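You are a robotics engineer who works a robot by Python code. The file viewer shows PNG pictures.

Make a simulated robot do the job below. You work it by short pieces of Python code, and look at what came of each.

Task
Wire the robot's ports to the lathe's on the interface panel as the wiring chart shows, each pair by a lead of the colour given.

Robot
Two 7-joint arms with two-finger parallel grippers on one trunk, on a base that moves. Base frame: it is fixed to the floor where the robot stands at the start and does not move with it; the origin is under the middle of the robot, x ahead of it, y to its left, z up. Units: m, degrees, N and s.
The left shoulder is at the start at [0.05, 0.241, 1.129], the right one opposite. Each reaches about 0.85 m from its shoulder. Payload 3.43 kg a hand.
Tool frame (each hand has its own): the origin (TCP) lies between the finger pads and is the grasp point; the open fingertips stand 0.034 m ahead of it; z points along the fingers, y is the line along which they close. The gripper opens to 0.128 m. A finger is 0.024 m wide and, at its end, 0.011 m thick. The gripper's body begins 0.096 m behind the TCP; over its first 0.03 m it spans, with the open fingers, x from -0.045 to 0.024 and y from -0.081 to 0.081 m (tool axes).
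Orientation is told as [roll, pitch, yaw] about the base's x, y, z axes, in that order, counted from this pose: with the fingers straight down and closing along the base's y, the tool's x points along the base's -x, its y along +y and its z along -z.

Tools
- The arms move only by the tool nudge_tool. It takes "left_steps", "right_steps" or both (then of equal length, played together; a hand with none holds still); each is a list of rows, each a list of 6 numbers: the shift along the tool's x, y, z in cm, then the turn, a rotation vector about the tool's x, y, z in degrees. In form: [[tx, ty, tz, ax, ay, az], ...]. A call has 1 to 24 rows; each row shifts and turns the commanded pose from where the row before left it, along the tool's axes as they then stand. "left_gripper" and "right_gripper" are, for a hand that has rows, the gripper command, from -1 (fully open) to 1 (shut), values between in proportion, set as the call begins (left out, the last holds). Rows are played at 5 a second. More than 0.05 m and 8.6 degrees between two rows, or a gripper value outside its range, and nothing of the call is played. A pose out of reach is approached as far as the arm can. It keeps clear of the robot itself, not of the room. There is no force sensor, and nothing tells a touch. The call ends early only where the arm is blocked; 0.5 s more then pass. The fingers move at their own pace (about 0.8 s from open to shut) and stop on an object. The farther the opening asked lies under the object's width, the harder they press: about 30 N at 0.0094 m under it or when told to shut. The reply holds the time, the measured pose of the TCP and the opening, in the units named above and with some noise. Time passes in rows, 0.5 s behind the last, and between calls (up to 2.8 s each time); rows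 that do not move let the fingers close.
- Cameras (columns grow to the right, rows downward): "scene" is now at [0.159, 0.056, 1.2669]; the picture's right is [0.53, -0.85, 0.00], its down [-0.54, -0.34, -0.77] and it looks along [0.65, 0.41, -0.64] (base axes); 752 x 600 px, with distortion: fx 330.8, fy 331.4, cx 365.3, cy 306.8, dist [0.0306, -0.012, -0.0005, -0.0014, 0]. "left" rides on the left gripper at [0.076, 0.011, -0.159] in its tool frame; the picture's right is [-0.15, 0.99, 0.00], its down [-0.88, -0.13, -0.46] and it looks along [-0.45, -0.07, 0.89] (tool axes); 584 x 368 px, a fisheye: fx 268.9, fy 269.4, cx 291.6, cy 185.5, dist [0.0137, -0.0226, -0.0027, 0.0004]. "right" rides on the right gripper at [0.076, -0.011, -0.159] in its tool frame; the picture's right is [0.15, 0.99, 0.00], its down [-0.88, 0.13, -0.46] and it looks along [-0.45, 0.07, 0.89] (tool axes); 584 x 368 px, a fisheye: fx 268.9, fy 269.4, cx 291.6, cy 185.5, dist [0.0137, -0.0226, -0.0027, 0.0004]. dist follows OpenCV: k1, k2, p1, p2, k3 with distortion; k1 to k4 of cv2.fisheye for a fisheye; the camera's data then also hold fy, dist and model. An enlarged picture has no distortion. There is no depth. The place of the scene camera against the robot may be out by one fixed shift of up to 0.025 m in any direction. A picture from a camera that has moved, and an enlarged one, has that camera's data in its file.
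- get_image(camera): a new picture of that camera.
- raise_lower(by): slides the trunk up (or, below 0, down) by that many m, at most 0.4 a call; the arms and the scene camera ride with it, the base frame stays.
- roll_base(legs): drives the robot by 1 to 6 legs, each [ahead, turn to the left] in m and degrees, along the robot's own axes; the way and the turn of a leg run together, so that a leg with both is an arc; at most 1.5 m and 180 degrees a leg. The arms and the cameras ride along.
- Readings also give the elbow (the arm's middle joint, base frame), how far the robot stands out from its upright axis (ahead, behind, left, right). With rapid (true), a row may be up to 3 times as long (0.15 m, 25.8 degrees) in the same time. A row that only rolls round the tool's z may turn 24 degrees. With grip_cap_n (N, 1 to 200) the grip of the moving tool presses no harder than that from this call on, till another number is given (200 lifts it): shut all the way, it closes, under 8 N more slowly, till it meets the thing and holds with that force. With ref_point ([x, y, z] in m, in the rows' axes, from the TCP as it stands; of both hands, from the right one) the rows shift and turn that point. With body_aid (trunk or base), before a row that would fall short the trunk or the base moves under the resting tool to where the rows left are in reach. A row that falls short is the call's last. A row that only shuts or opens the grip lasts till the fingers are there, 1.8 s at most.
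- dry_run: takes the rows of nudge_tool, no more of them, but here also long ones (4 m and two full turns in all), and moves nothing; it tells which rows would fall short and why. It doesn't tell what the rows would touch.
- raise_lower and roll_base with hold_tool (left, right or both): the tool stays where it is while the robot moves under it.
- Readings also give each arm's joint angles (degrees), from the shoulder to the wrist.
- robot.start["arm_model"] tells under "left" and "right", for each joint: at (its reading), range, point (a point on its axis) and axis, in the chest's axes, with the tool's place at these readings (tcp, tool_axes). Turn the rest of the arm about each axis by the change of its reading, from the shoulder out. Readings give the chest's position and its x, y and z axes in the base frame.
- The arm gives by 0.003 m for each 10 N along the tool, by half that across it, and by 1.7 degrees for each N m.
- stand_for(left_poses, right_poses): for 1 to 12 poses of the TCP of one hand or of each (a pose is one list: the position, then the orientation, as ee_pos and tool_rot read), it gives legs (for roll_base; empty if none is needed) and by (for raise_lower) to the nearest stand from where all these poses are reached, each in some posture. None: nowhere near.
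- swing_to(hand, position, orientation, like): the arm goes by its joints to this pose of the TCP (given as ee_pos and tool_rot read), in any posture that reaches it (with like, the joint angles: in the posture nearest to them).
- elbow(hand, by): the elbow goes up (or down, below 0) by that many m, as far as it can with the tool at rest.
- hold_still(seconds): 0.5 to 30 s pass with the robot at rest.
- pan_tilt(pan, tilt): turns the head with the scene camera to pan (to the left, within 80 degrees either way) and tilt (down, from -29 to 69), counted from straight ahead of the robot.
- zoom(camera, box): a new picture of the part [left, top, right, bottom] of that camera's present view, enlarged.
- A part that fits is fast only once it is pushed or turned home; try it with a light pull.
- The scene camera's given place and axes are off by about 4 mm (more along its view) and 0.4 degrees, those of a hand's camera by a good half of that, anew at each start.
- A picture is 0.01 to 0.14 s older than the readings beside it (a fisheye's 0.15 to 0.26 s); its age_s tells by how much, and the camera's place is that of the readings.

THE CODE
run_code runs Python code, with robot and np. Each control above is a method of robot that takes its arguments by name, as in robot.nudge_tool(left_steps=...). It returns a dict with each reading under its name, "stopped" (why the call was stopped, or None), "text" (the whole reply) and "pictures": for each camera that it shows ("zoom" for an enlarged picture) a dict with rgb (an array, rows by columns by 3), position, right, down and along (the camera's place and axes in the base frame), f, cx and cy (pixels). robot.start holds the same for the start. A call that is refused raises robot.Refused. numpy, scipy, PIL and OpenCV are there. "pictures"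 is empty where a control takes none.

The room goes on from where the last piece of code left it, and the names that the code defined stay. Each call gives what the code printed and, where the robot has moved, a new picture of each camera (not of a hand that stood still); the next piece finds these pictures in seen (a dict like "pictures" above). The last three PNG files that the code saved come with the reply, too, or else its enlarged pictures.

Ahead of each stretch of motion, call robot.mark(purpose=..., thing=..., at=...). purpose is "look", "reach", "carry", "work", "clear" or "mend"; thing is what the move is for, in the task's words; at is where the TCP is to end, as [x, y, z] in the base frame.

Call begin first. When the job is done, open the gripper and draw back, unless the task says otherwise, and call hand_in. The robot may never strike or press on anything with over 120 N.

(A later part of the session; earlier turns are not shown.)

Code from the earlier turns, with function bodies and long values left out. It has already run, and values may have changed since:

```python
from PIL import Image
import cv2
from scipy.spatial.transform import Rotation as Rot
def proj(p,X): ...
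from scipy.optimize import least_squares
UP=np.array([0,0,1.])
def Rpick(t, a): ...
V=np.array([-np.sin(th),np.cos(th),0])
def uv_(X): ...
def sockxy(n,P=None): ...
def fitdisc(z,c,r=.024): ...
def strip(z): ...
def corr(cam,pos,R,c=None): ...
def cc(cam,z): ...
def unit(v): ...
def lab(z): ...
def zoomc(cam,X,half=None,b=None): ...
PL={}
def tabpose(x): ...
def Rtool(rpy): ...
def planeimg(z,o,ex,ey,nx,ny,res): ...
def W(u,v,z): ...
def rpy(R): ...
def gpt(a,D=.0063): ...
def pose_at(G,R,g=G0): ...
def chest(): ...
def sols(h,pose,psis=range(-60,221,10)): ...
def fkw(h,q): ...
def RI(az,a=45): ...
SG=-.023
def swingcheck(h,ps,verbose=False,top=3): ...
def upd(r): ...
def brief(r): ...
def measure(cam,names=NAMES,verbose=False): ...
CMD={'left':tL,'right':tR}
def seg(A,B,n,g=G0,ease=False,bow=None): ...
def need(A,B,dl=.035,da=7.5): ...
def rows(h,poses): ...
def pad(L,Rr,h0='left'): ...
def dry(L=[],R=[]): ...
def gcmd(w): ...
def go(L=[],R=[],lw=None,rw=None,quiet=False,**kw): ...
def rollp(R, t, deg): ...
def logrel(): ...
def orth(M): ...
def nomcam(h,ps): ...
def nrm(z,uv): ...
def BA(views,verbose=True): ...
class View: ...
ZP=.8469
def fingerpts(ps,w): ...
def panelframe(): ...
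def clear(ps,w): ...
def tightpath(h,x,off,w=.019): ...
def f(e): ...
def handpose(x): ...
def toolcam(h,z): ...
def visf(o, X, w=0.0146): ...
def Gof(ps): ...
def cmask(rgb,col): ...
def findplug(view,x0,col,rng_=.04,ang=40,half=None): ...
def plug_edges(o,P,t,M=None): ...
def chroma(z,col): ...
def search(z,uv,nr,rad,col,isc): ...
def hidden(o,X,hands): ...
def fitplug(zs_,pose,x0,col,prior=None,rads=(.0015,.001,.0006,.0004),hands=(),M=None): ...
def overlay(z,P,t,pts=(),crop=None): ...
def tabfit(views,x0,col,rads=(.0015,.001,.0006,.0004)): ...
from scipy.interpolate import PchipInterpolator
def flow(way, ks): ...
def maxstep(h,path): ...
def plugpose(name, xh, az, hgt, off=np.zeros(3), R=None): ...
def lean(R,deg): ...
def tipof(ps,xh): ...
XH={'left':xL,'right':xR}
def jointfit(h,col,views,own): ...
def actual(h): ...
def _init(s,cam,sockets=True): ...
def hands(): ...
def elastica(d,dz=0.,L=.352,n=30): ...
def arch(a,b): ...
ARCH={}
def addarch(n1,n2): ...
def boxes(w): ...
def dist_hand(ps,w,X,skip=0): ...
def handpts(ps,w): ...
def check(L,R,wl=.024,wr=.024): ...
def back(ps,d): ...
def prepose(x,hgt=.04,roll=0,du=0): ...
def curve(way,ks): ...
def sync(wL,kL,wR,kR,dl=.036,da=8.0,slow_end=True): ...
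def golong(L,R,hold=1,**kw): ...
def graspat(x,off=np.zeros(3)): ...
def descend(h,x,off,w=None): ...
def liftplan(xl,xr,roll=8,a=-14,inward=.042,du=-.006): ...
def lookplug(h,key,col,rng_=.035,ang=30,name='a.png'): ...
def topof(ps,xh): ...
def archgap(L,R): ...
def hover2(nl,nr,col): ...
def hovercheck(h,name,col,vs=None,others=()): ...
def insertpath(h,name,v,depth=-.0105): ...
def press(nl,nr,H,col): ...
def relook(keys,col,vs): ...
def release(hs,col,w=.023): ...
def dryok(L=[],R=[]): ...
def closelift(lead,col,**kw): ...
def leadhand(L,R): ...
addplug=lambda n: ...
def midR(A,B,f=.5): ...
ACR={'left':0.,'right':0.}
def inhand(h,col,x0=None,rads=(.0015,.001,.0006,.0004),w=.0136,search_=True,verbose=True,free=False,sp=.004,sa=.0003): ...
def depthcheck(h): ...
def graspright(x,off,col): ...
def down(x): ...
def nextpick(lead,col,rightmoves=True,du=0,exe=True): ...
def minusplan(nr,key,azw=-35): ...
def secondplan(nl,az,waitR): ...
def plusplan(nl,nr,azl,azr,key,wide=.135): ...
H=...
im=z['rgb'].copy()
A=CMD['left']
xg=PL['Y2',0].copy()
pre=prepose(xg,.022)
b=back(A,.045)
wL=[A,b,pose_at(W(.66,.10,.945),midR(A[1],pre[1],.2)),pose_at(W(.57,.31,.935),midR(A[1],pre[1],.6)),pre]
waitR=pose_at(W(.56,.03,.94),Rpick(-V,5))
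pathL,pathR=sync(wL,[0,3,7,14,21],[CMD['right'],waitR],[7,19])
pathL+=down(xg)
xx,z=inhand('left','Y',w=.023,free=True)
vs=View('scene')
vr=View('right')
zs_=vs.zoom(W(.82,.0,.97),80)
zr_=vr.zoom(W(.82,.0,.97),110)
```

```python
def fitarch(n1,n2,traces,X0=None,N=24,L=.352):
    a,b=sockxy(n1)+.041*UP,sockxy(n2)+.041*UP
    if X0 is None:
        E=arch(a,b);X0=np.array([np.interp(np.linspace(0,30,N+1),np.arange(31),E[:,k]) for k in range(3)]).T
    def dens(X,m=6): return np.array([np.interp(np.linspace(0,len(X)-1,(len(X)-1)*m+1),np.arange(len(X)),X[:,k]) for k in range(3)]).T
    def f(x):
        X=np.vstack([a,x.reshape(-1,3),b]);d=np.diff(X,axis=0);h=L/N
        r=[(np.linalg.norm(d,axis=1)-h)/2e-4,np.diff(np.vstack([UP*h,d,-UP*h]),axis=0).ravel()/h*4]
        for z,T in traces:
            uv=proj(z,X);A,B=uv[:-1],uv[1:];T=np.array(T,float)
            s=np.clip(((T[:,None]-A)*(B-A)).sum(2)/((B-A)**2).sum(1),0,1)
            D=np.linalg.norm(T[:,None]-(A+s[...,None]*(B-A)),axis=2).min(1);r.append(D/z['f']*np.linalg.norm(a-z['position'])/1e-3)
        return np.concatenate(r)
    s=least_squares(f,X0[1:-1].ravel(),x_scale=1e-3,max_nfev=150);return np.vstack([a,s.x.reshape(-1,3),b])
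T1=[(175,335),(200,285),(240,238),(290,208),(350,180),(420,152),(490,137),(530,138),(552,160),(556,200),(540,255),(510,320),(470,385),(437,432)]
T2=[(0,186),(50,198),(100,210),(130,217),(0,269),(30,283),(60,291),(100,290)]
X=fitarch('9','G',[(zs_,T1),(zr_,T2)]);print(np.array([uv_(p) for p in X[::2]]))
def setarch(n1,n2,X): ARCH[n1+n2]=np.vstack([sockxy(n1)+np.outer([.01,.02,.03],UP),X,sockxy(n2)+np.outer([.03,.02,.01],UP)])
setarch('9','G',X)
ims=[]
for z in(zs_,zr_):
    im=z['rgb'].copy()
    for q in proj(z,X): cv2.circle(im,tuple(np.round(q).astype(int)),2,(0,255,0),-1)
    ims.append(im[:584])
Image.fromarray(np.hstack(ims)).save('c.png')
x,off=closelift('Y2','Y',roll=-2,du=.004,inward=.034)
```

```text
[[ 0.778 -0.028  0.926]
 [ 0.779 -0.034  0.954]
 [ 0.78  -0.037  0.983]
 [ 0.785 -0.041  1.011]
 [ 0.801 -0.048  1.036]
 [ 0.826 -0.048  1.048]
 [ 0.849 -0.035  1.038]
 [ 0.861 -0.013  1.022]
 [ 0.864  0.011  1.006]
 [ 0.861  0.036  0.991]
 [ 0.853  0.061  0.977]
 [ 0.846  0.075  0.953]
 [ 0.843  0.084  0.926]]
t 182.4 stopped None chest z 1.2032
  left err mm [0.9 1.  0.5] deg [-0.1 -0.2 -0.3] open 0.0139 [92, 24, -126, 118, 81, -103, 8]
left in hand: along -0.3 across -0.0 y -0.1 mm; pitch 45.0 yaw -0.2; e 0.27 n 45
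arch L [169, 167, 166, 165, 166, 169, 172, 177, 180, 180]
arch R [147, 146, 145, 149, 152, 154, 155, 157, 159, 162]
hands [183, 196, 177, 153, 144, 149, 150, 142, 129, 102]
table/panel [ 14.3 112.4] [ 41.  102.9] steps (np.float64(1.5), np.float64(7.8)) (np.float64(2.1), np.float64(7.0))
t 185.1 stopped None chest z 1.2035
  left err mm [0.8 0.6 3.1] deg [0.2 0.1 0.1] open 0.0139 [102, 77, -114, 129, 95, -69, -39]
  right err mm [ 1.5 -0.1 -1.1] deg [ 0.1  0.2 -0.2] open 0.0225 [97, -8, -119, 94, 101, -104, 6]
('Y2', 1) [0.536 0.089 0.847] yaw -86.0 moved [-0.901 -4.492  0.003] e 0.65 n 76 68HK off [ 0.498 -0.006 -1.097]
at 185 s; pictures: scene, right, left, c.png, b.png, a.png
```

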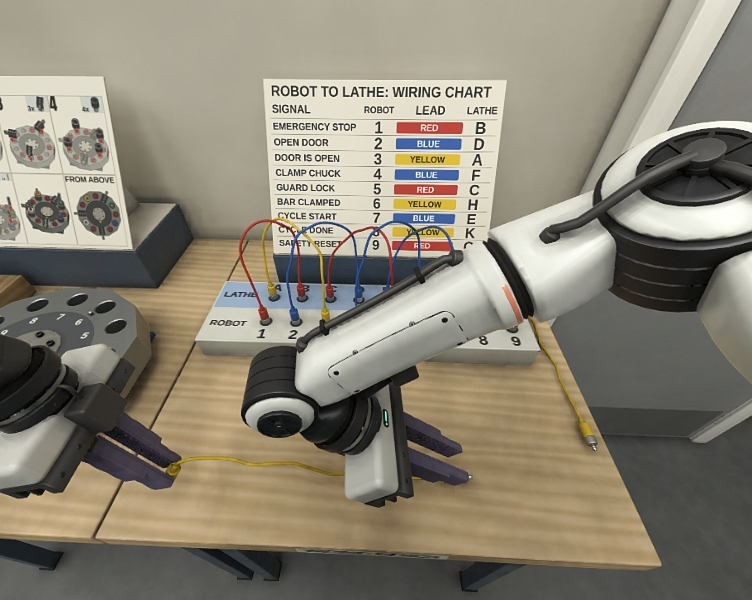

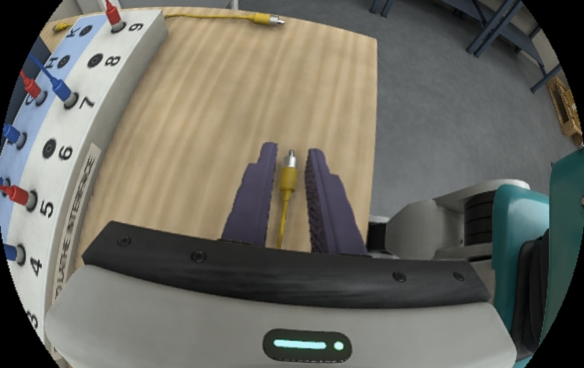

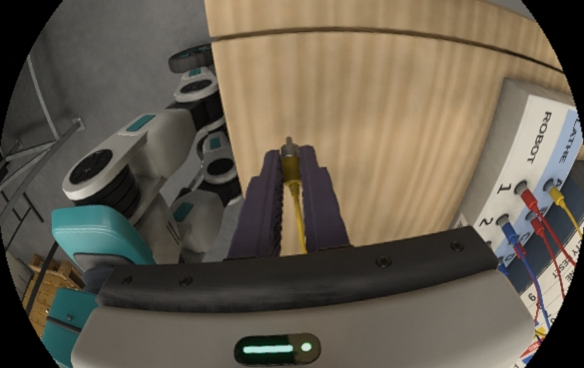

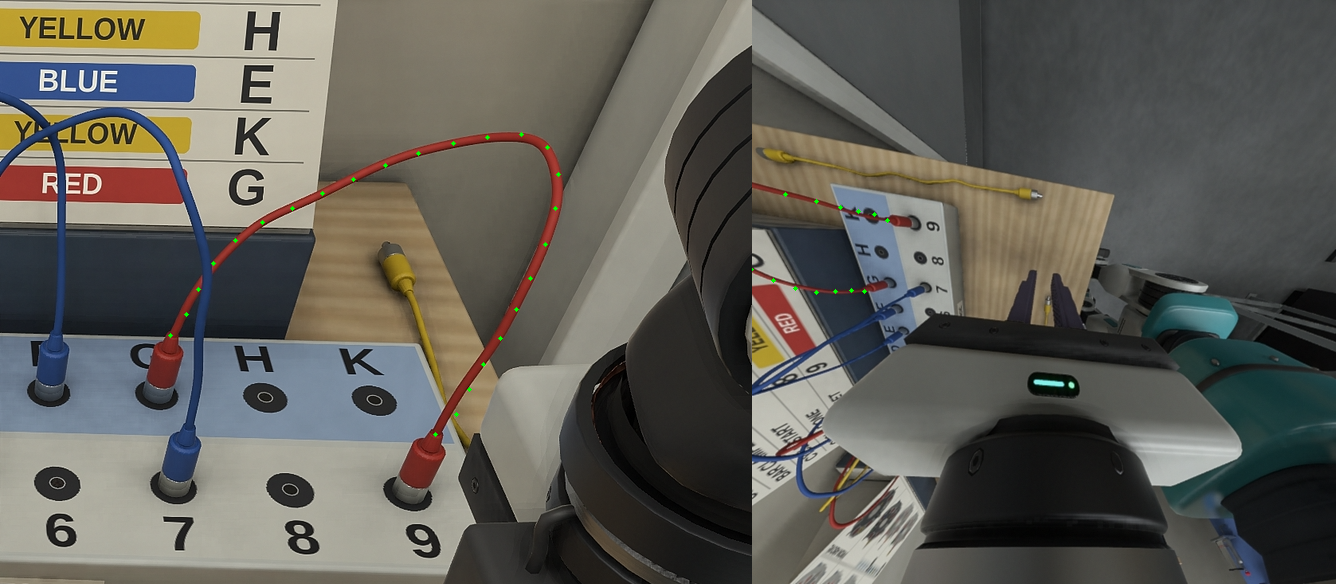

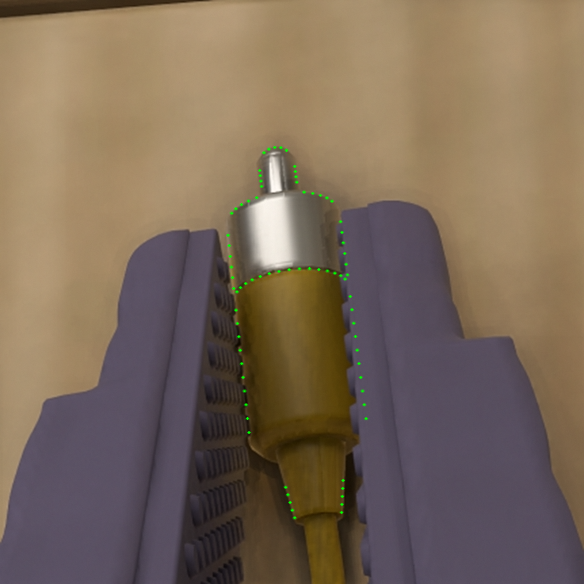

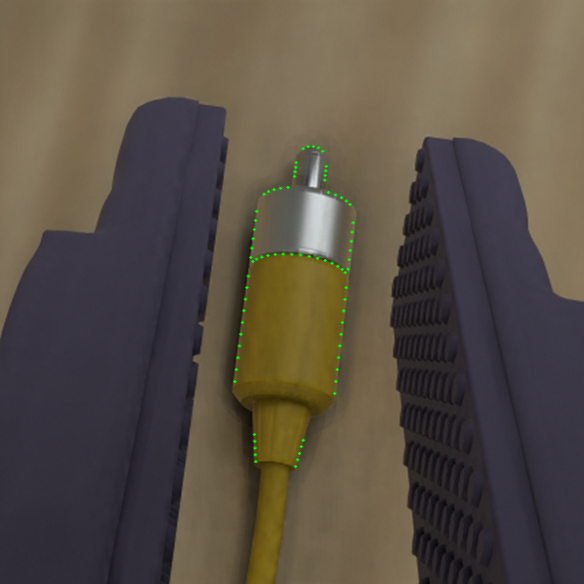

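```python
graspright(x,off,'Y')
hovL=plugpose('6',XH['left'],-20,.017);hovR=plugpose('H',XH['right'],80,.017);vL=sockxy('6')@V;vR=sockxy('H')@V
A=CMD['right'];P,t=tabpose(PL['Y2',1])
wR=[A,pose_at(Gof(A)-.005*t+.022*UP,Rpick(t,38)),pose_at(W(.63,0.0,.955),Rpick(-V,-12)),pose_at(W(.76,-.105,.99),RI(68)),pose_at(W(.86,-.095,.99),RI(62)),pose_at(W(.885,-.03,.965),RI(67)),pose_at(W(.862,.018,.945),RI(76)),hovR]
A=CMD['left']
wL=[A,pose_at(Gof(A)+.006*UP-.004*V,A[1]),pose_at(W(.59,.265,.95),RI(-68,53)),pose_at(W(.68,.12,.99),RI(-36)),pose_at(W(.735,.115,.99),RI(-24)),pose_at(W(.755,.135,.98),RI(-20)),pose_at(W(.774,vL,.953),RI(-20)),hovL]
ks=[0,2,9,15,19,22,25,27]
pathL,pathR=sync(wL,ks,wR,ks);check(pathL,pathR,.0146,.0146);archgap(pathL,pathR);leadhand(pathL,pathR);print(dryok(pathL,pathR),len(pathL))
print([max([int(x[0]) for x in sols('right',p) if x[2][5]<0],default=None) for p in pathR[::2]])
```

```text
t 186.3 stopped None chest z 1.2035
  right err mm [-0.6  0.7 -1. ] deg [0.1 0.2 0.1] open 0.0225 [92, -9, -123, 92, 97, -101, 7]
t 187.1 stopped None chest z 1.2035
  right err mm [-0.6  0.8 -0.9] deg [0.1 0.2 0.1] open 0.0134 [92, -9, -123, 92, 97, -101, 7]
right across by sockets (68H) -0.2, by reading -0.2
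right in hand: along 0.2 across -0.3 y -0.1 mm; pitch 45.0 yaw -0.3; e 0.44 n 39
arch L [179, 177, 170, 161, 153, 149, 146, 146, 142, 141, 128, 118, 107, 86, 69, 52, 40, 39, 39, 33, 28, 28]
arch R [161, 160, 152, 141, 127, 116, 113, 95, 87, 89, 75, 64, 64, 57, 57, 65, 51, 39, 24, 7, -6, -12]
hands [115, 142, 179, 219, 241, 259, 263, 250, 238, 228, 218, 210, 205, 208, 212, 212, 199, 185, 162, 129, 106, 96]
table/panel [51.2 22.7] [18.2 23.1] steps (np.float64(3.6), np.float64(7.2)) (np.float64(3.6), np.float64(7.9))
lead to arches ['d0.32', 'd0.32', 'd0.31', 225, 208, 192, 180, 155, 135, 106, 92, 83, 74, 56, 42, 39, 27, 26, 16, 9, 8, 6]
lead to hand bodies ['-', '-', '-', '-', '-', 44, 52, 58, 65, 71, 77, 82, 85, 86, 85, 83, 80, 75, 71, 67, 64, 62]
True 22
[15, 27, 25, 27, 37, 43, 42, 44, 43, 36, 40]
at 187 s; pictures: scene, right, a.png
```

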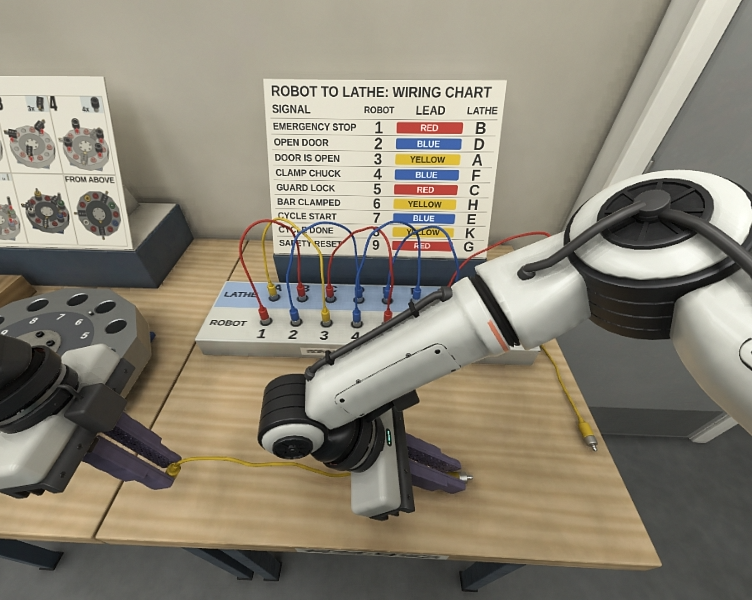

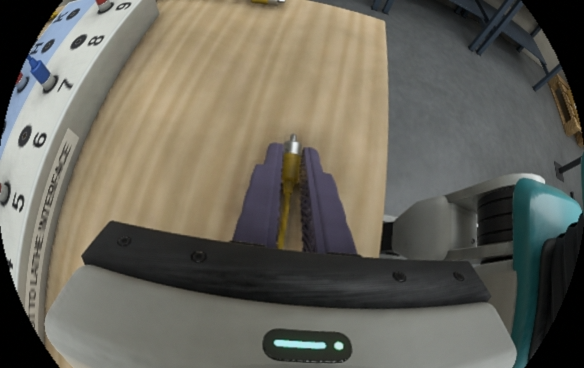

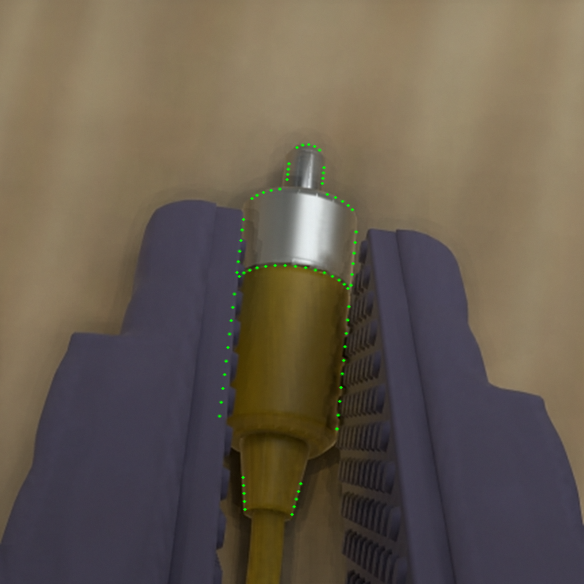

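```python
robot.mark(purpose='carry',thing='yellow lead to ports 6 and H',at=pathR[-1][0].tolist())
r=golong(pathL,pathR)
H,vs=hover2('6','H','Y')
Image.fromarray(vs.zoom(W(.82,.06,.98),90)['rgb']).save('c.png')
```

```text
t 192.0 stopped None chest z 1.2032
  left err mm [-1.6 -0.3  1.2] deg [ 0.1  0.2 -0.2] open 0.0139 [85, 10, -101, 94, 39, -63, 78]
  right err mm [ 0.5 -2.5 -0.5] deg [-0.1 -0.1 -0. ] open 0.0134 [83, 36, -98, 43, 141, -68, -85]
left in hand: along -0.1 across 0.3 y -0.0 mm; pitch 44.8 yaw -0.0; e 0.88 n 44
  6 sockets 68K tool-cmd [-0.5 -1.6  0.5] tip-socket [-0.8 -1.3  7.7] shoulder h 17.3 tilt [-0.2  0.3]
right in hand: along 0.5 across -0.2 y -0.2 mm; pitch 45.1 yaw -0.2; e 0.46 n 47
  H sockets 8HK tool-cmd [ 1.  -2.2 -1.2] tip-socket [ 1.  -2.2  5.9] shoulder h 15.5 tilt [-0.2  0.1]
at 192 s; pictures: scene, right, left, a.png, b.png, c.png
```

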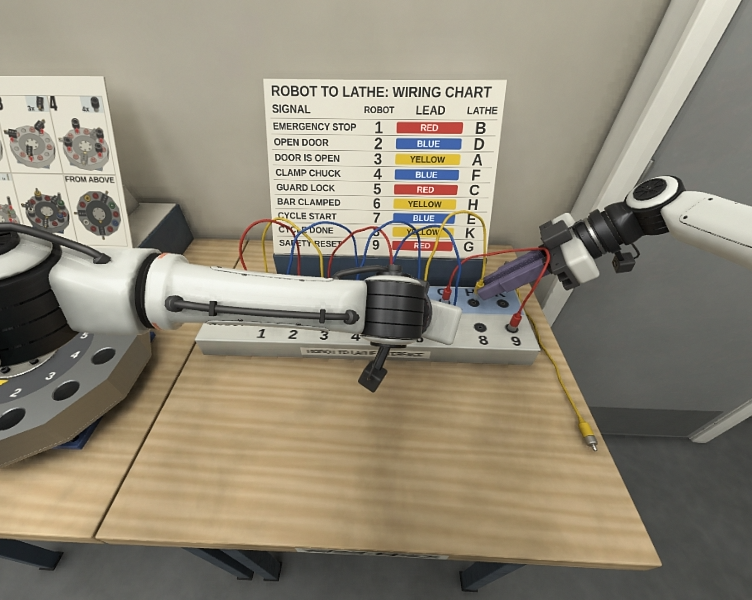

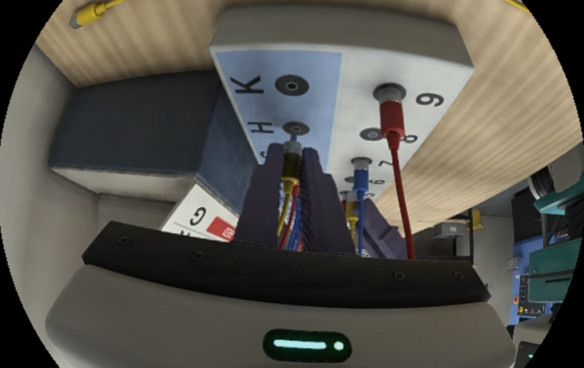

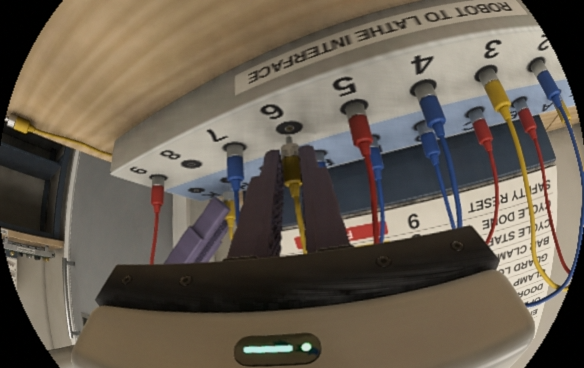

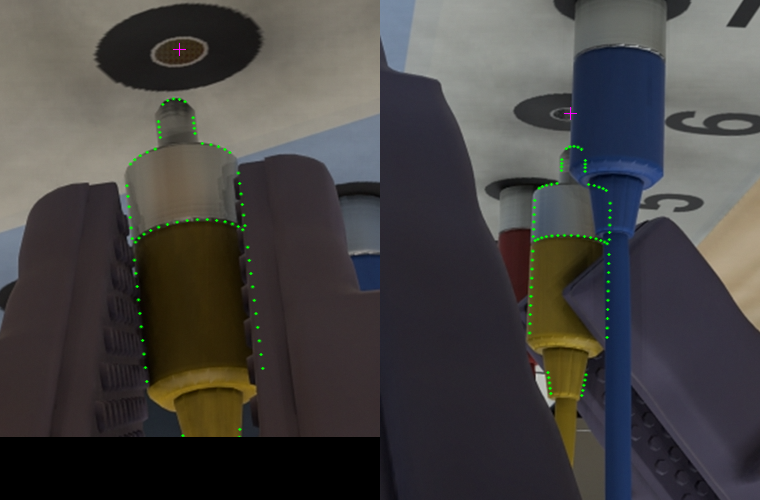

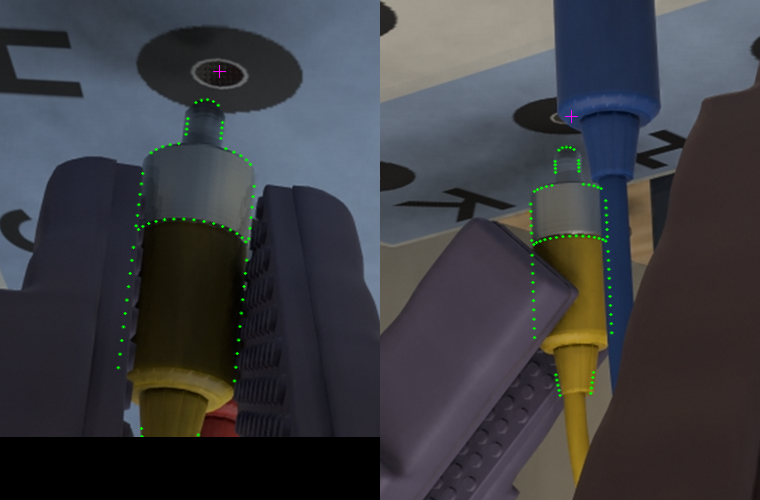

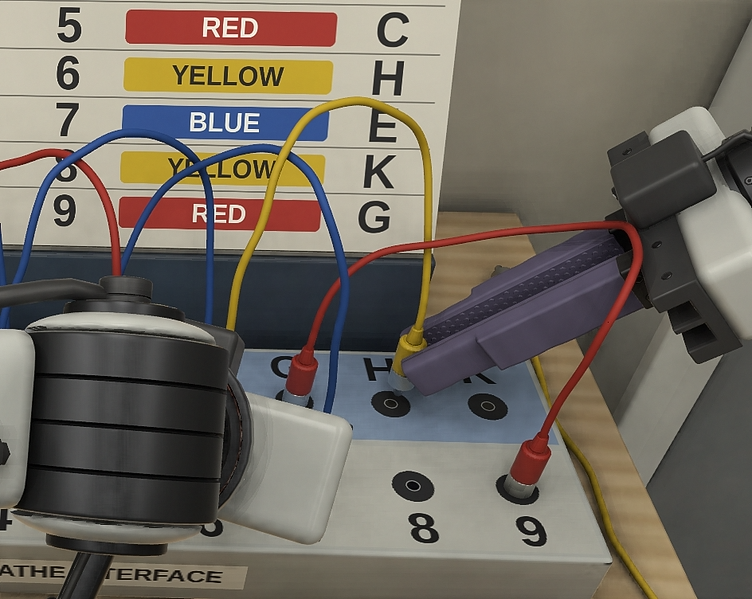

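```python
H2,vs=press('6','H',H,'Y');addarch('6','H')
Image.fromarray(vs.zoom(W(.82,.0,.98),70)['rgb']).save('c.png')
```

```text
t 194.1 stopped None chest z 1.2031
  left err mm [ 0.4 -1.2 10.9] deg [-0.2 -1.3 -0.1] open 0.0139 [82, 10, -102, 93, 34, -62, 80]
  right err mm [ 0.1 -2.6  9.5] deg [ 1.1 -0.5 -0.5] open 0.0134 [80, 36, -96, 43, 141, -67, -87]
left in hand: along -0.3 across 0.2 y 0.0 mm; pitch 44.9 yaw -0.1; e 0.57 n 34
  6 sockets 8K tool-cmd [-0.  -1.2 10.7] tip-socket [ 0.6  0.3 -9.1] shoulder h 0.5 tilt [ 1.1 -0.5]
right in hand: along 0.1 across -0.1 y -0.1 mm; pitch 45.0 yaw -0.2; e 0.36 n 32
  H sockets K tool-cmd [ 0.3 -2.8  9.3] tip-socket [-0.4 -1.1 -8.8] shoulder h 0.8 tilt [0.5 0.5]
at 194 s; pictures: scene, right, left, a.png, b.png, c.png
```

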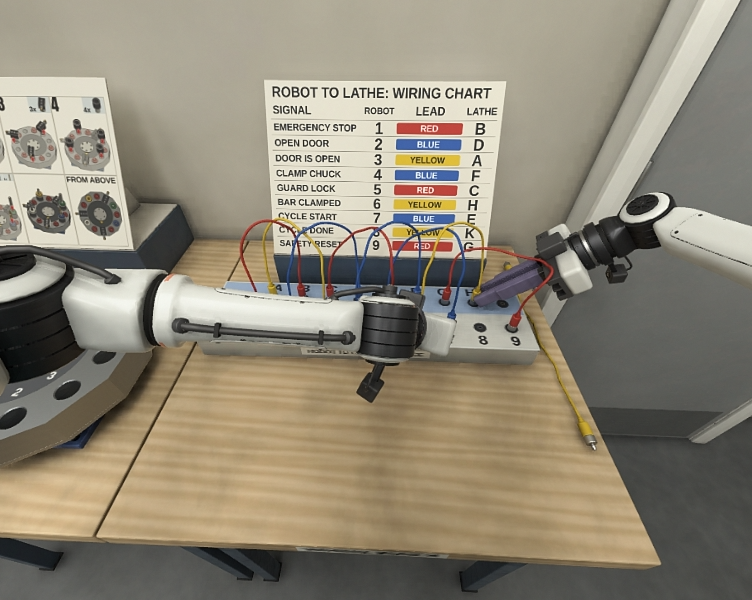

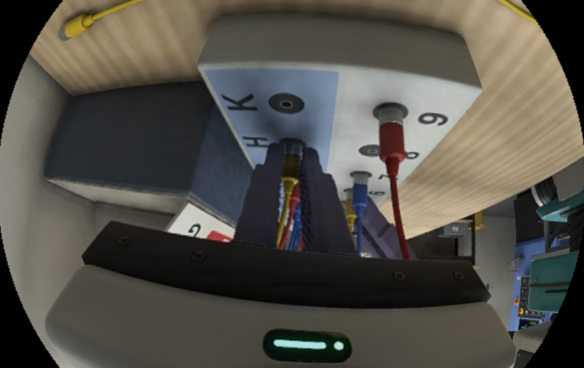

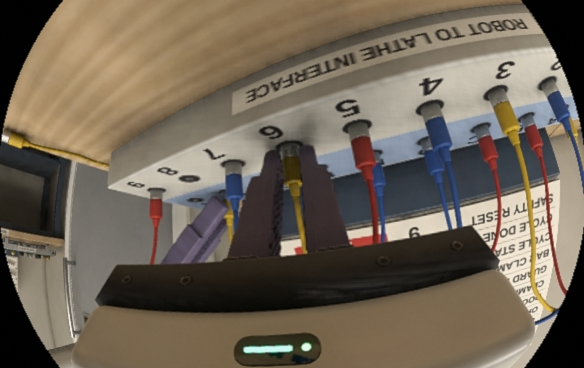

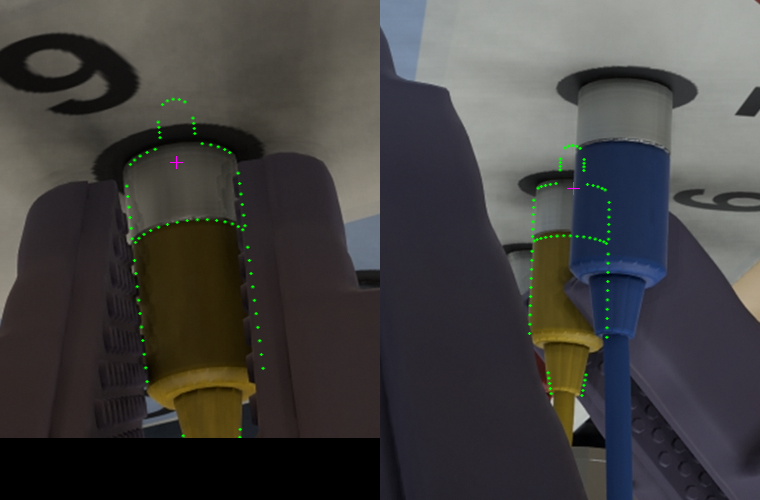

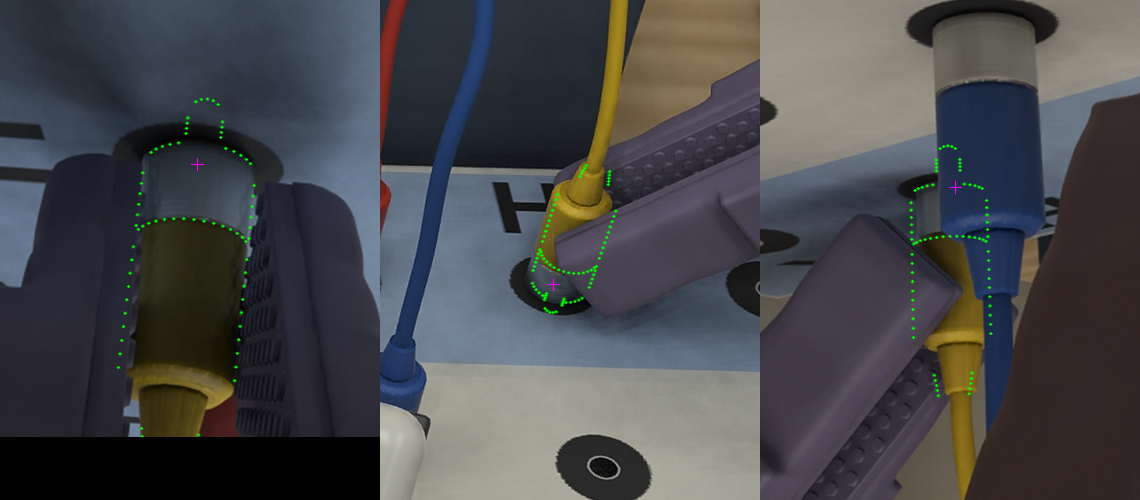

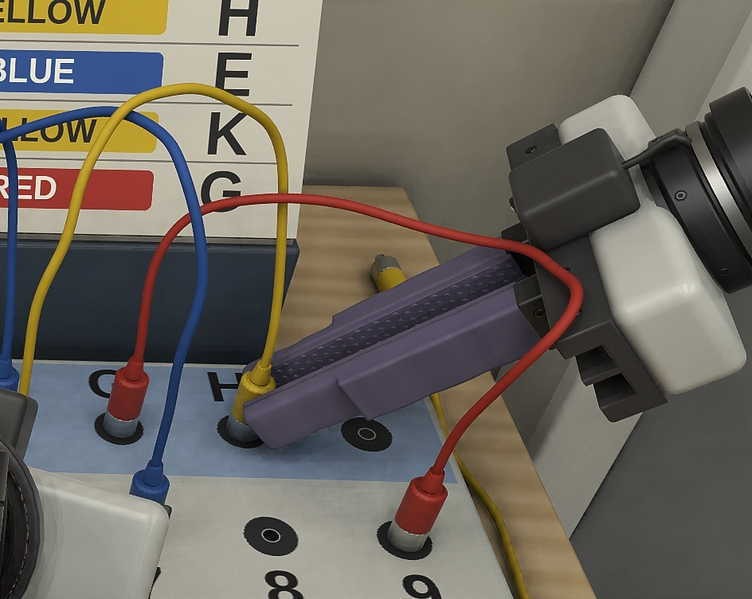

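```python
release(['left','right'],'Y')
A=CMD['left'];B=CMD['right']
bR=(back(B,.04)[0]-.008*UP,B[1])
r=go(seg(A,back(A,.045),4),seg(B,bR,4))
vs=View('scene',False);Image.fromarray(vs.zoom(W(.82,-.02,.98),70)['rgb']).save('c.png')
```

```text
t 194.9 stopped None chest z 1.2031
  left err mm [ 0.5 -0.3 -0.6] deg [-0.   0.3 -0.4] open 0.0139 [82, 10, -101, 93, 36, -62, 79]
  right err mm [ 0.9 -1.6 -3.2] deg [ 0.3  0.1 -0.2] open 0.0134 [81, 36, -96, 43, 140, -67, -86]
t 195.8 stopped None chest z 1.2021
  left err mm [0.2 0.9 3.1] deg [ 0.1 -0.1 -0.2] open 0.0228 [82, 10, -101, 93, 36, -62, 79]
  right err mm [-1.1 -2.1 -0.3] deg [ 0.3  0.1 -0.2] open 0.0226 [81, 36, -96, 44, 140, -67, -86]
t 197.1 stopped None chest z 1.2068
  left err mm [0.3 0.3 3.1] deg [-0.1 -0.1 -0.3] open 0.0228 [85, 14, -100, 103, 37, -68, 81]
  right err mm [ 1.  -1.8 -1. ] deg [ 0.2  0.1 -0.1] open 0.0226 [82, 39, -95, 44, 139, -70, -86]
at 197 s; pictures: scene, right, left, c.png
```

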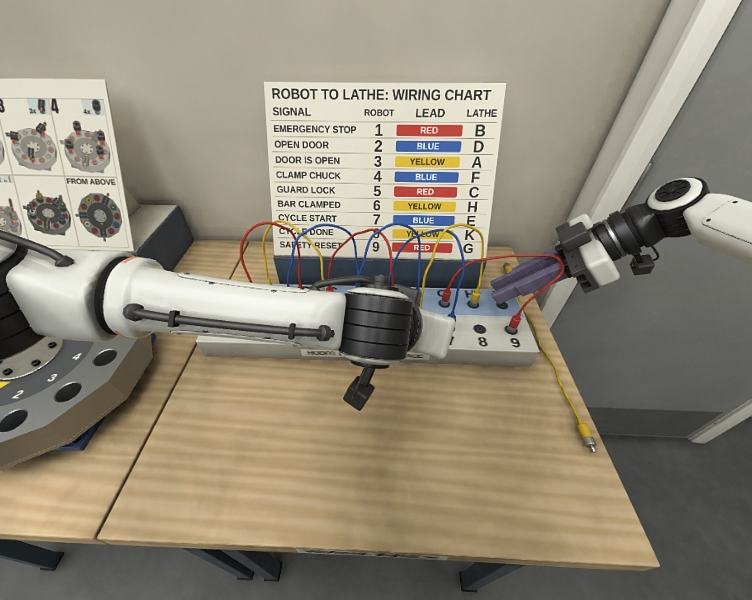

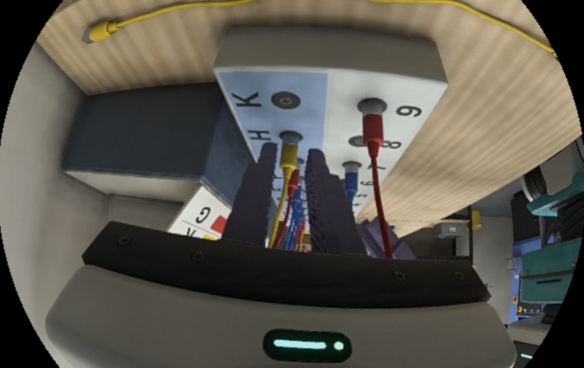

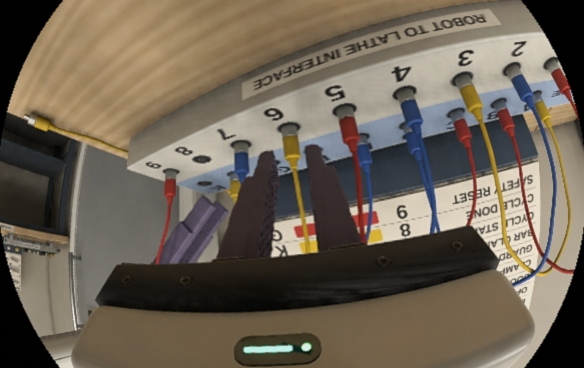

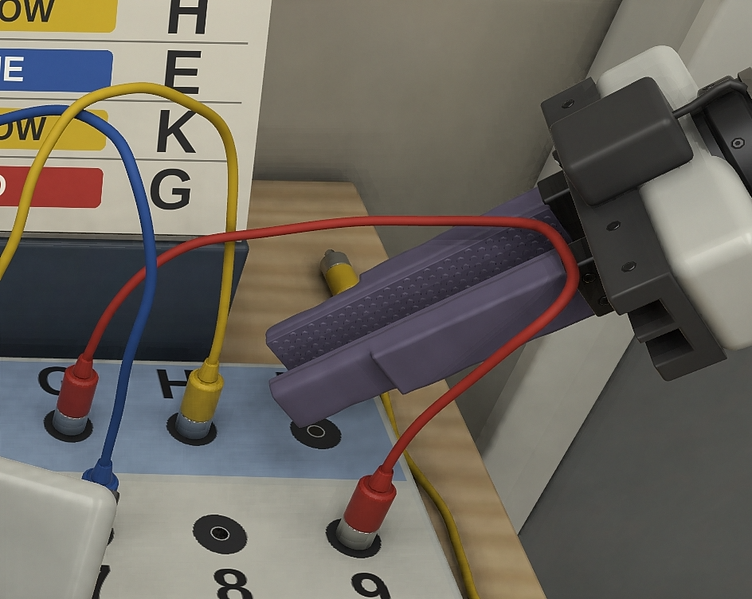

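```python
vs=View('scene');relook([('Ys',1)],'Y',vs)
Pn,tn=tabpose(PL['Ys',1]);Gn=Pn+SG*tn;print(uv_(Gn),np.degrees(PL['Ys',1][3])-9.4)
DP=np.array([[0,*uv_(Gn)[:2],0],[3,.54,-.102,0],[7,.43,-.085,-8],[10,.395,-.01,-22],[13,.42,.10,-40],[17,.50,.25,-62],[22,.60,.405,-82]])
Di=PchipInterpolator(DP[:,0],DP[:,1:]);Bp=np.array([.990,-.092]);Lr=np.linalg.norm(Bp-DP[0,1:3]);print(Lr)
corner=np.array([.7302,-.0655])
for i,s in enumerate(np.linspace(0,22,221)):
    a=Di(s)[:2]
    wrapd=Bp[0]>corner[0] and np.cross(np.r_[a-Bp,0],np.r_[corner-Bp,0])[2]>0
    if wrapd: Bp=corner+unit(Bp-corner)*max(1e-4,Lr-np.linalg.norm(a-corner)) if Lr>np.linalg.norm(a-corner) else a+unit(corner-a)*Lr
    else:
        if np.linalg.norm(Bp-a)>Lr: Bp=a+unit(Bp-a)*Lr
    if i%20==0: print(round(s,1),a,Bp,wrapd,round(np.degrees(np.arctan2(*(a-Bp)[::-1]))%360-180,1),round(float(Di(s)[2]),1))
def dragR(yaw,flip,a=15):
    t=Rot.from_rotvec(UP*np.radians(yaw)).as_matrix()@tn
    return (Rpick(-t,-a),np.array([.012-.0063*np.sin(np.radians(a)),0,.034-.0063*np.cos(np.radians(a))])) if flip else (Rpick(t,a),gpt(a))
for flip in(1,0):
  for a in(15,25):
    out=[]
    for s in np.linspace(0,22,9):
        u_,v_,yw=Di(s);R_,g_=dragR(yw,flip,a);S=[x for x in sols('right',pose_at(W(u_,v_,ZP+.008),R_,g_),range(60,161,10)) if x[2][5]<0]
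        b=max(S,key=lambda x:x[0]) if S else None;out.append((int(b[0]),int(b[2][3]),int(b[2][6])) if b else None)
    print(flip,a,out)
```

```text
('Ys', 1) [ 0.588 -0.103  0.847] moved [-0.086  0.099  0.001] 0.45 75
[ 0.611 -0.103  0.847] -178.9331908813119
0.3791595970036892
0.0 [ 0.611 -0.103] [ 0.99  -0.092] False 1.7 0.0
2.0 [ 0.5648 -0.1025] [ 0.9438 -0.0932] False 1.4 0.0
4.0 [ 0.5116 -0.1004] [ 0.8907 -0.0943] False 0.9 -0.7
6.0 [ 0.4515 -0.0918] [ 0.8306 -0.0946] False -0.4 -5.1
8.0 [ 0.4138 -0.0688] [ 0.7921 -0.0936] False -3.7 -11.7
10.0 [ 0.395 -0.01 ] [ 0.7656 -0.0901] False -12.2 -22.0
12.0 [0.4084 0.0616] [ 0.757  -0.0874] False -23.1 -33.9
14.0 [0.4352 0.1379] [ 0.7451 -0.0806] False -35.2 -45.8
16.0 [0.4784 0.2144] [ 0.7314 -0.068 ] False -48.1 -57.0
18.0 [0.52   0.2835] [ 0.7134 -0.0426] False -59.3 -66.6
20.0 [0.56   0.3471] [ 0.6963 -0.0067] False -68.9 -74.9
22.0 [0.6   0.405] [0.6838 0.0352] False -77.2 -82.0
1 15 [(29, 97, -141), (30, 112, -134), (13, 130, -124), (2, 141, -109), None, (8, 135, -46), (27, 116, -27), (28, 94, -18), (12, 67, -19)]
1 25 [(23, 84, -148), (25, 101, -140), (24, 119, -128), (12, 131, -111), (7, 136, -85), (13, 130, -57), (27, 116, -38), (35, 98, -24), (20, 75, -20)]
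0 15 [(29, 97, 38), (30, 112, 45), (14, 129, 55), (2, 141, 70), None, (8, 135, 133), (21, 116, 149), (16, 94, 155), (11, 67, 159)]
0 25 [(27, 84, 31), (25, 101, 39), (24, 119, 51), (12, 131, 68), (7, 136, 94), (13, 130, 122), (27, 116, 141), (20, 98, 151), (16, 75, 155)]
at 197 s; pictures: 2068_zoom.png, 2069_zoom.png, 2070_zoom.png
```

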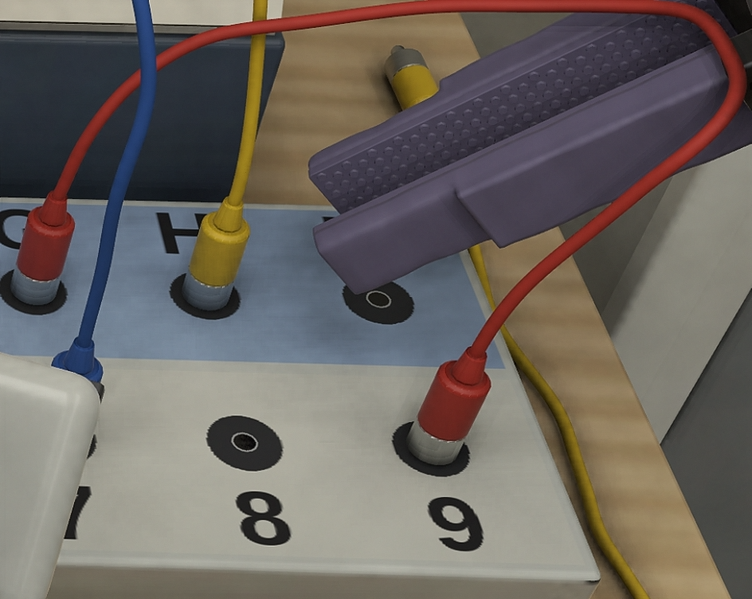

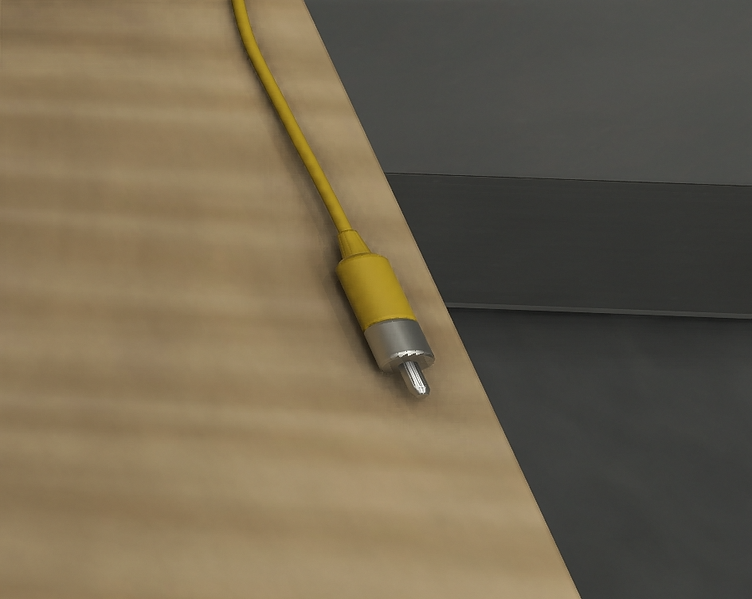

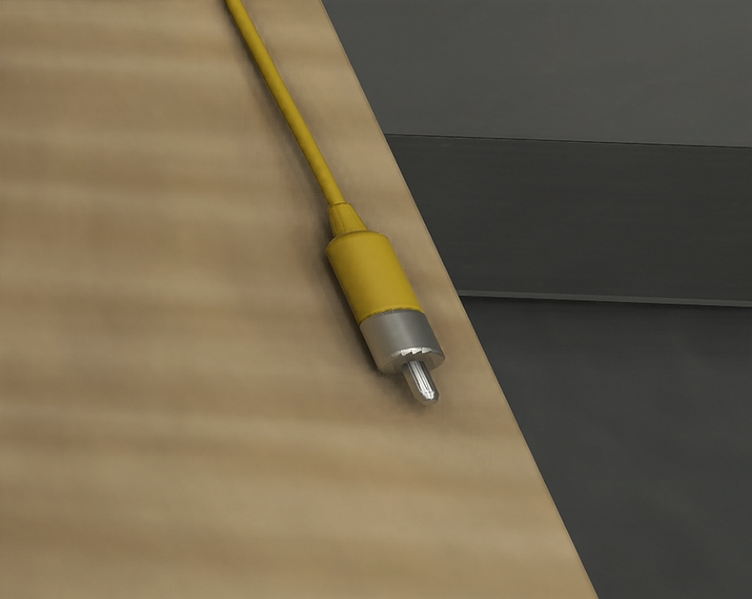

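```python
DP=np.array([[0,*uv_(Gn)[:2],0],[3,.54,-.104,-2],[7,.44,-.095,-16],[10,.405,-.02,-34],[13,.42,.10,-52],[17,.48,.26,-68],[22,.555,.425,-74]])
Di=PchipInterpolator(DP[:,0],DP[:,1:]);AD=24
def dragpose(s,lift=None):
    u_,v_,yw=Di(s);R_,g_=dragR(yw,1,AD)
    lift=.009*min(1,s/1.2,(22-s)/1.2) if lift is None else lift
    return pose_at(W(u_,v_,ZP+lift),R_,g_)
Bp=np.array([.990,-.092])
for i,s in enumerate(np.linspace(0,22,221)):
    a=Di(s)[:2]
    if np.linalg.norm(Bp-a)>Lr: Bp=a+unit(Bp-a)*Lr
    if i%20==0: print(round(s,1),a,Bp,'corner gap %.3f'%np.min([np.linalg.norm(a+(Bp-a)*f-corner) for f in np.linspace(0,1.05,100)]),round(np.degrees(np.arctan2(*(a-Bp)[::-1]))%360-180,1))
B=CMD['right'];g0=dragpose(0);preD=(g0[0]+.035*UP,g0[1])
wR=[B,pose_at(W(.825,-.11,.955),RI(80)),pose_at(W(.76,-.20,.96),midR(RI(80),preD[1],.3)),pose_at(W(.64,-.17,.935),midR(RI(80),preD[1],.7)),preD]
A=CMD['left'];waitL=pose_at(W(.57,.55,.96),Rpick(V,-15))
wL=[A,pose_at(W(.675,.24,.955),midR(A[1],waitL[1],.2)),waitL]
pathL,pathR=sync(wL,[0,5,17],wR,[0,4,9,15,21]);check(pathL,pathR)
mg=lambda h,path:[max([int(x[0]) for x in sols(h,p,range(40,161,10)) if x[2][5]<0],default=None) for p in path]
print(mg('right',pathR[::2]),mg('left',pathL[::3]),dryok(pathL,pathR),len(pathL))
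drag=[dragpose(s) for s in np.linspace(0,22,12)];print(mg('right',drag));print(dryok(pathL[1::2]+[waitL],pathR[1::2]+drag))
```

```text
0.0 [ 0.611 -0.103] [ 0.99  -0.092] corner gap 0.034 1.7
2.0 [ 0.5641 -0.104 ] [ 0.9431 -0.0934] corner gap 0.034 1.6
4.0 [ 0.5136 -0.1034] [ 0.8927 -0.0947] corner gap 0.033 1.3
6.0 [ 0.4599 -0.0988] [ 0.839  -0.0955] corner gap 0.031 0.5
8.0 [ 0.424  -0.0805] [ 0.8028 -0.0953] corner gap 0.027 -2.2
10.0 [ 0.405 -0.02 ] [ 0.7771 -0.0926] corner gap 0.018 -11.0
12.0 [0.4129 0.0579] [ 0.7628 -0.0881] corner gap 0.008 -22.6
14.0 [0.4307 0.1407] [ 0.7417 -0.0762] corner gap 0.003 -34.9
16.0 [0.4636 0.2221] [ 0.7202 -0.057 ] corner gap 0.003 -47.4
18.0 [0.495  0.2957] [ 0.6966 -0.0254] corner gap 0.034 -57.9
20.0 [0.525  0.3634] [0.6755 0.0154] corner gap 0.079 -66.6
22.0 [0.555 0.425] [0.6596 0.0606] corner gap 0.126 -74.0
arch L [29, 39, 59, 76, 90, 104, 112, 124, 134, 139, 146, 154, 164, 177, 190, 195, 195, 195, 195]
arch R [24, 33, 44, 71, 102, 131, 146, 151, 147, 145, 139, 126, 116, 102, 88, 79, 78, 52, 28]
hands [167, 210, 262, 322, 383, 436, 476, 510, 532, 550, 568, 588, 612, 636, 639, 624, 598, 577, 558]
table/panel [85.8 40.8] [36.  34.7] steps (np.float64(3.5), np.float64(7.1)) (np.float64(3.5), np.float64(7.9))
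right hand would fall short: row 5, 6, 7, 8 (row 5: the arm is stretched; short by 0.023 m and 3.0 degrees; another posture of the arm reaches the last pose; with body_aid the robot looks for a place from which the rows are in reach)
[37, 29, None, None, None, 5, 17, 19, 23, 24] [37, 22, 13, 12, 21, 32, 32] False 19
[23, 25, 25, 22, 14, 7, 5, 9, 19, 33, 28, 16]
right hand would fall short: row 3, 4, 5, 6 (row 3: the arm is stretched; short by 0.054 m and 10.0 degrees; no clear posture reaches the last pose from here; it does with the base 0.1 m ahead and 0.0 to the left; it does with the tool turned by [12.0, -25.0, -12.0] degrees about the base axes; with body_aid the robot looks for a place from which the rows are in reach)
False
at 197 s; pictures: scene
```

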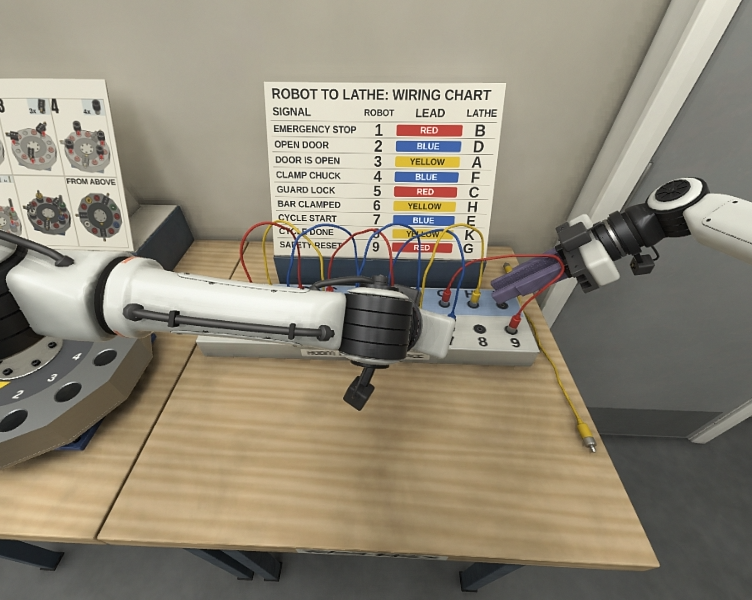

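```python
DP=np.array([[0,*uv_(Gn)[:2],0],[3,.54,-.104,-2],[7,.435,-.095,-16],[10,.403,-.02,-34],[13,.412,.10,-52],[17,.468,.26,-68],[22,.555,.425,-74]])
Di=PchipInterpolator(DP[:,0],DP[:,1:])
Rv=Rpick(-V,-20)
wR=[B,pose_at(W(.822,-.105,.952),RI(72)),pose_at(W(.72,-.16,.955),Rv),pose_at(W(.63,-.145,.935),midR(Rv,preD[1],.55)),preD]
pathL,pathR=sync(wL,[0,5,17],wR,[0,4,9,15,21]);check(pathL,pathR)
print(mg('right',pathR[::2]),dryok(pathL,pathR),len(pathL))
drag=[dragpose(s) for s in np.linspace(0,22,12)];print(mg('right',drag));print(dryok(pathL[1::2]+[waitL],pathR[1::2]+drag))
```

```text
arch L [29, 39, 60, 77, 92, 104, 112, 126, 136, 140, 145, 151, 158, 166, 176, 189, 195, 195, 195, 195, 195]
arch R [21, 30, 41, 65, 86, 104, 118, 125, 127, 123, 115, 108, 105, 101, 93, 83, 77, 76, 68, 45, 28]
hands [166, 208, 261, 320, 370, 401, 429, 461, 492, 515, 532, 549, 568, 591, 607, 615, 611, 594, 580, 568, 558]
table/panel [85.8 40.8] [36. 34.] steps (np.float64(3.4), np.float64(6.6)) (np.float64(3.2), np.float64(7.9))
[40, 39, 37, 36, 32, 28, 24, 23, 25, 25, 24] True 21
[23, 25, 25, 21, 13, 6, 4, 7, 17, 31, 28, 16]
True
at 197 s; pictures: scene
```

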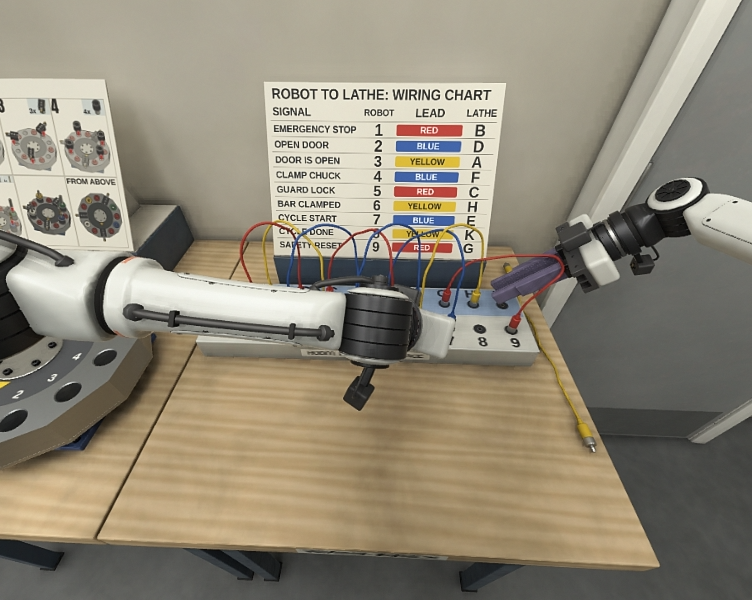

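```python
robot.mark(purpose='reach',thing='last yellow lead, near plug',at=g0[0].tolist())
r=golong(pathL,pathR)
x,off=lookplug('right',('Ys',1),'Y',.015,10)
vs=View('scene');Image.fromarray(vs.zoom(W(.82,.0,.98),80)['rgb']).save('c.png')
```

```text
t 201.7 stopped None chest z 1.2032
  left err mm [0.2 0.6 2.7] deg [-0.2 -0.3 -0.1] open 0.0228 [105, 80, -104, 111, 106, -82, -62]
  right err mm [ 0.2 -0.3  1.2] deg [-0.2  0.4 -0.1] open 0.0226 [90, 52, -105, 87, 105, -96, -145]
('Ys', 1) [ 0.591 -0.1    0.847] yaw -177.7 moved [2.948 2.996 0.006] e 0.32 n 80  off [-0. -0.  0.]
at 202 s; pictures: scene, right, left, a.png, c.png
```

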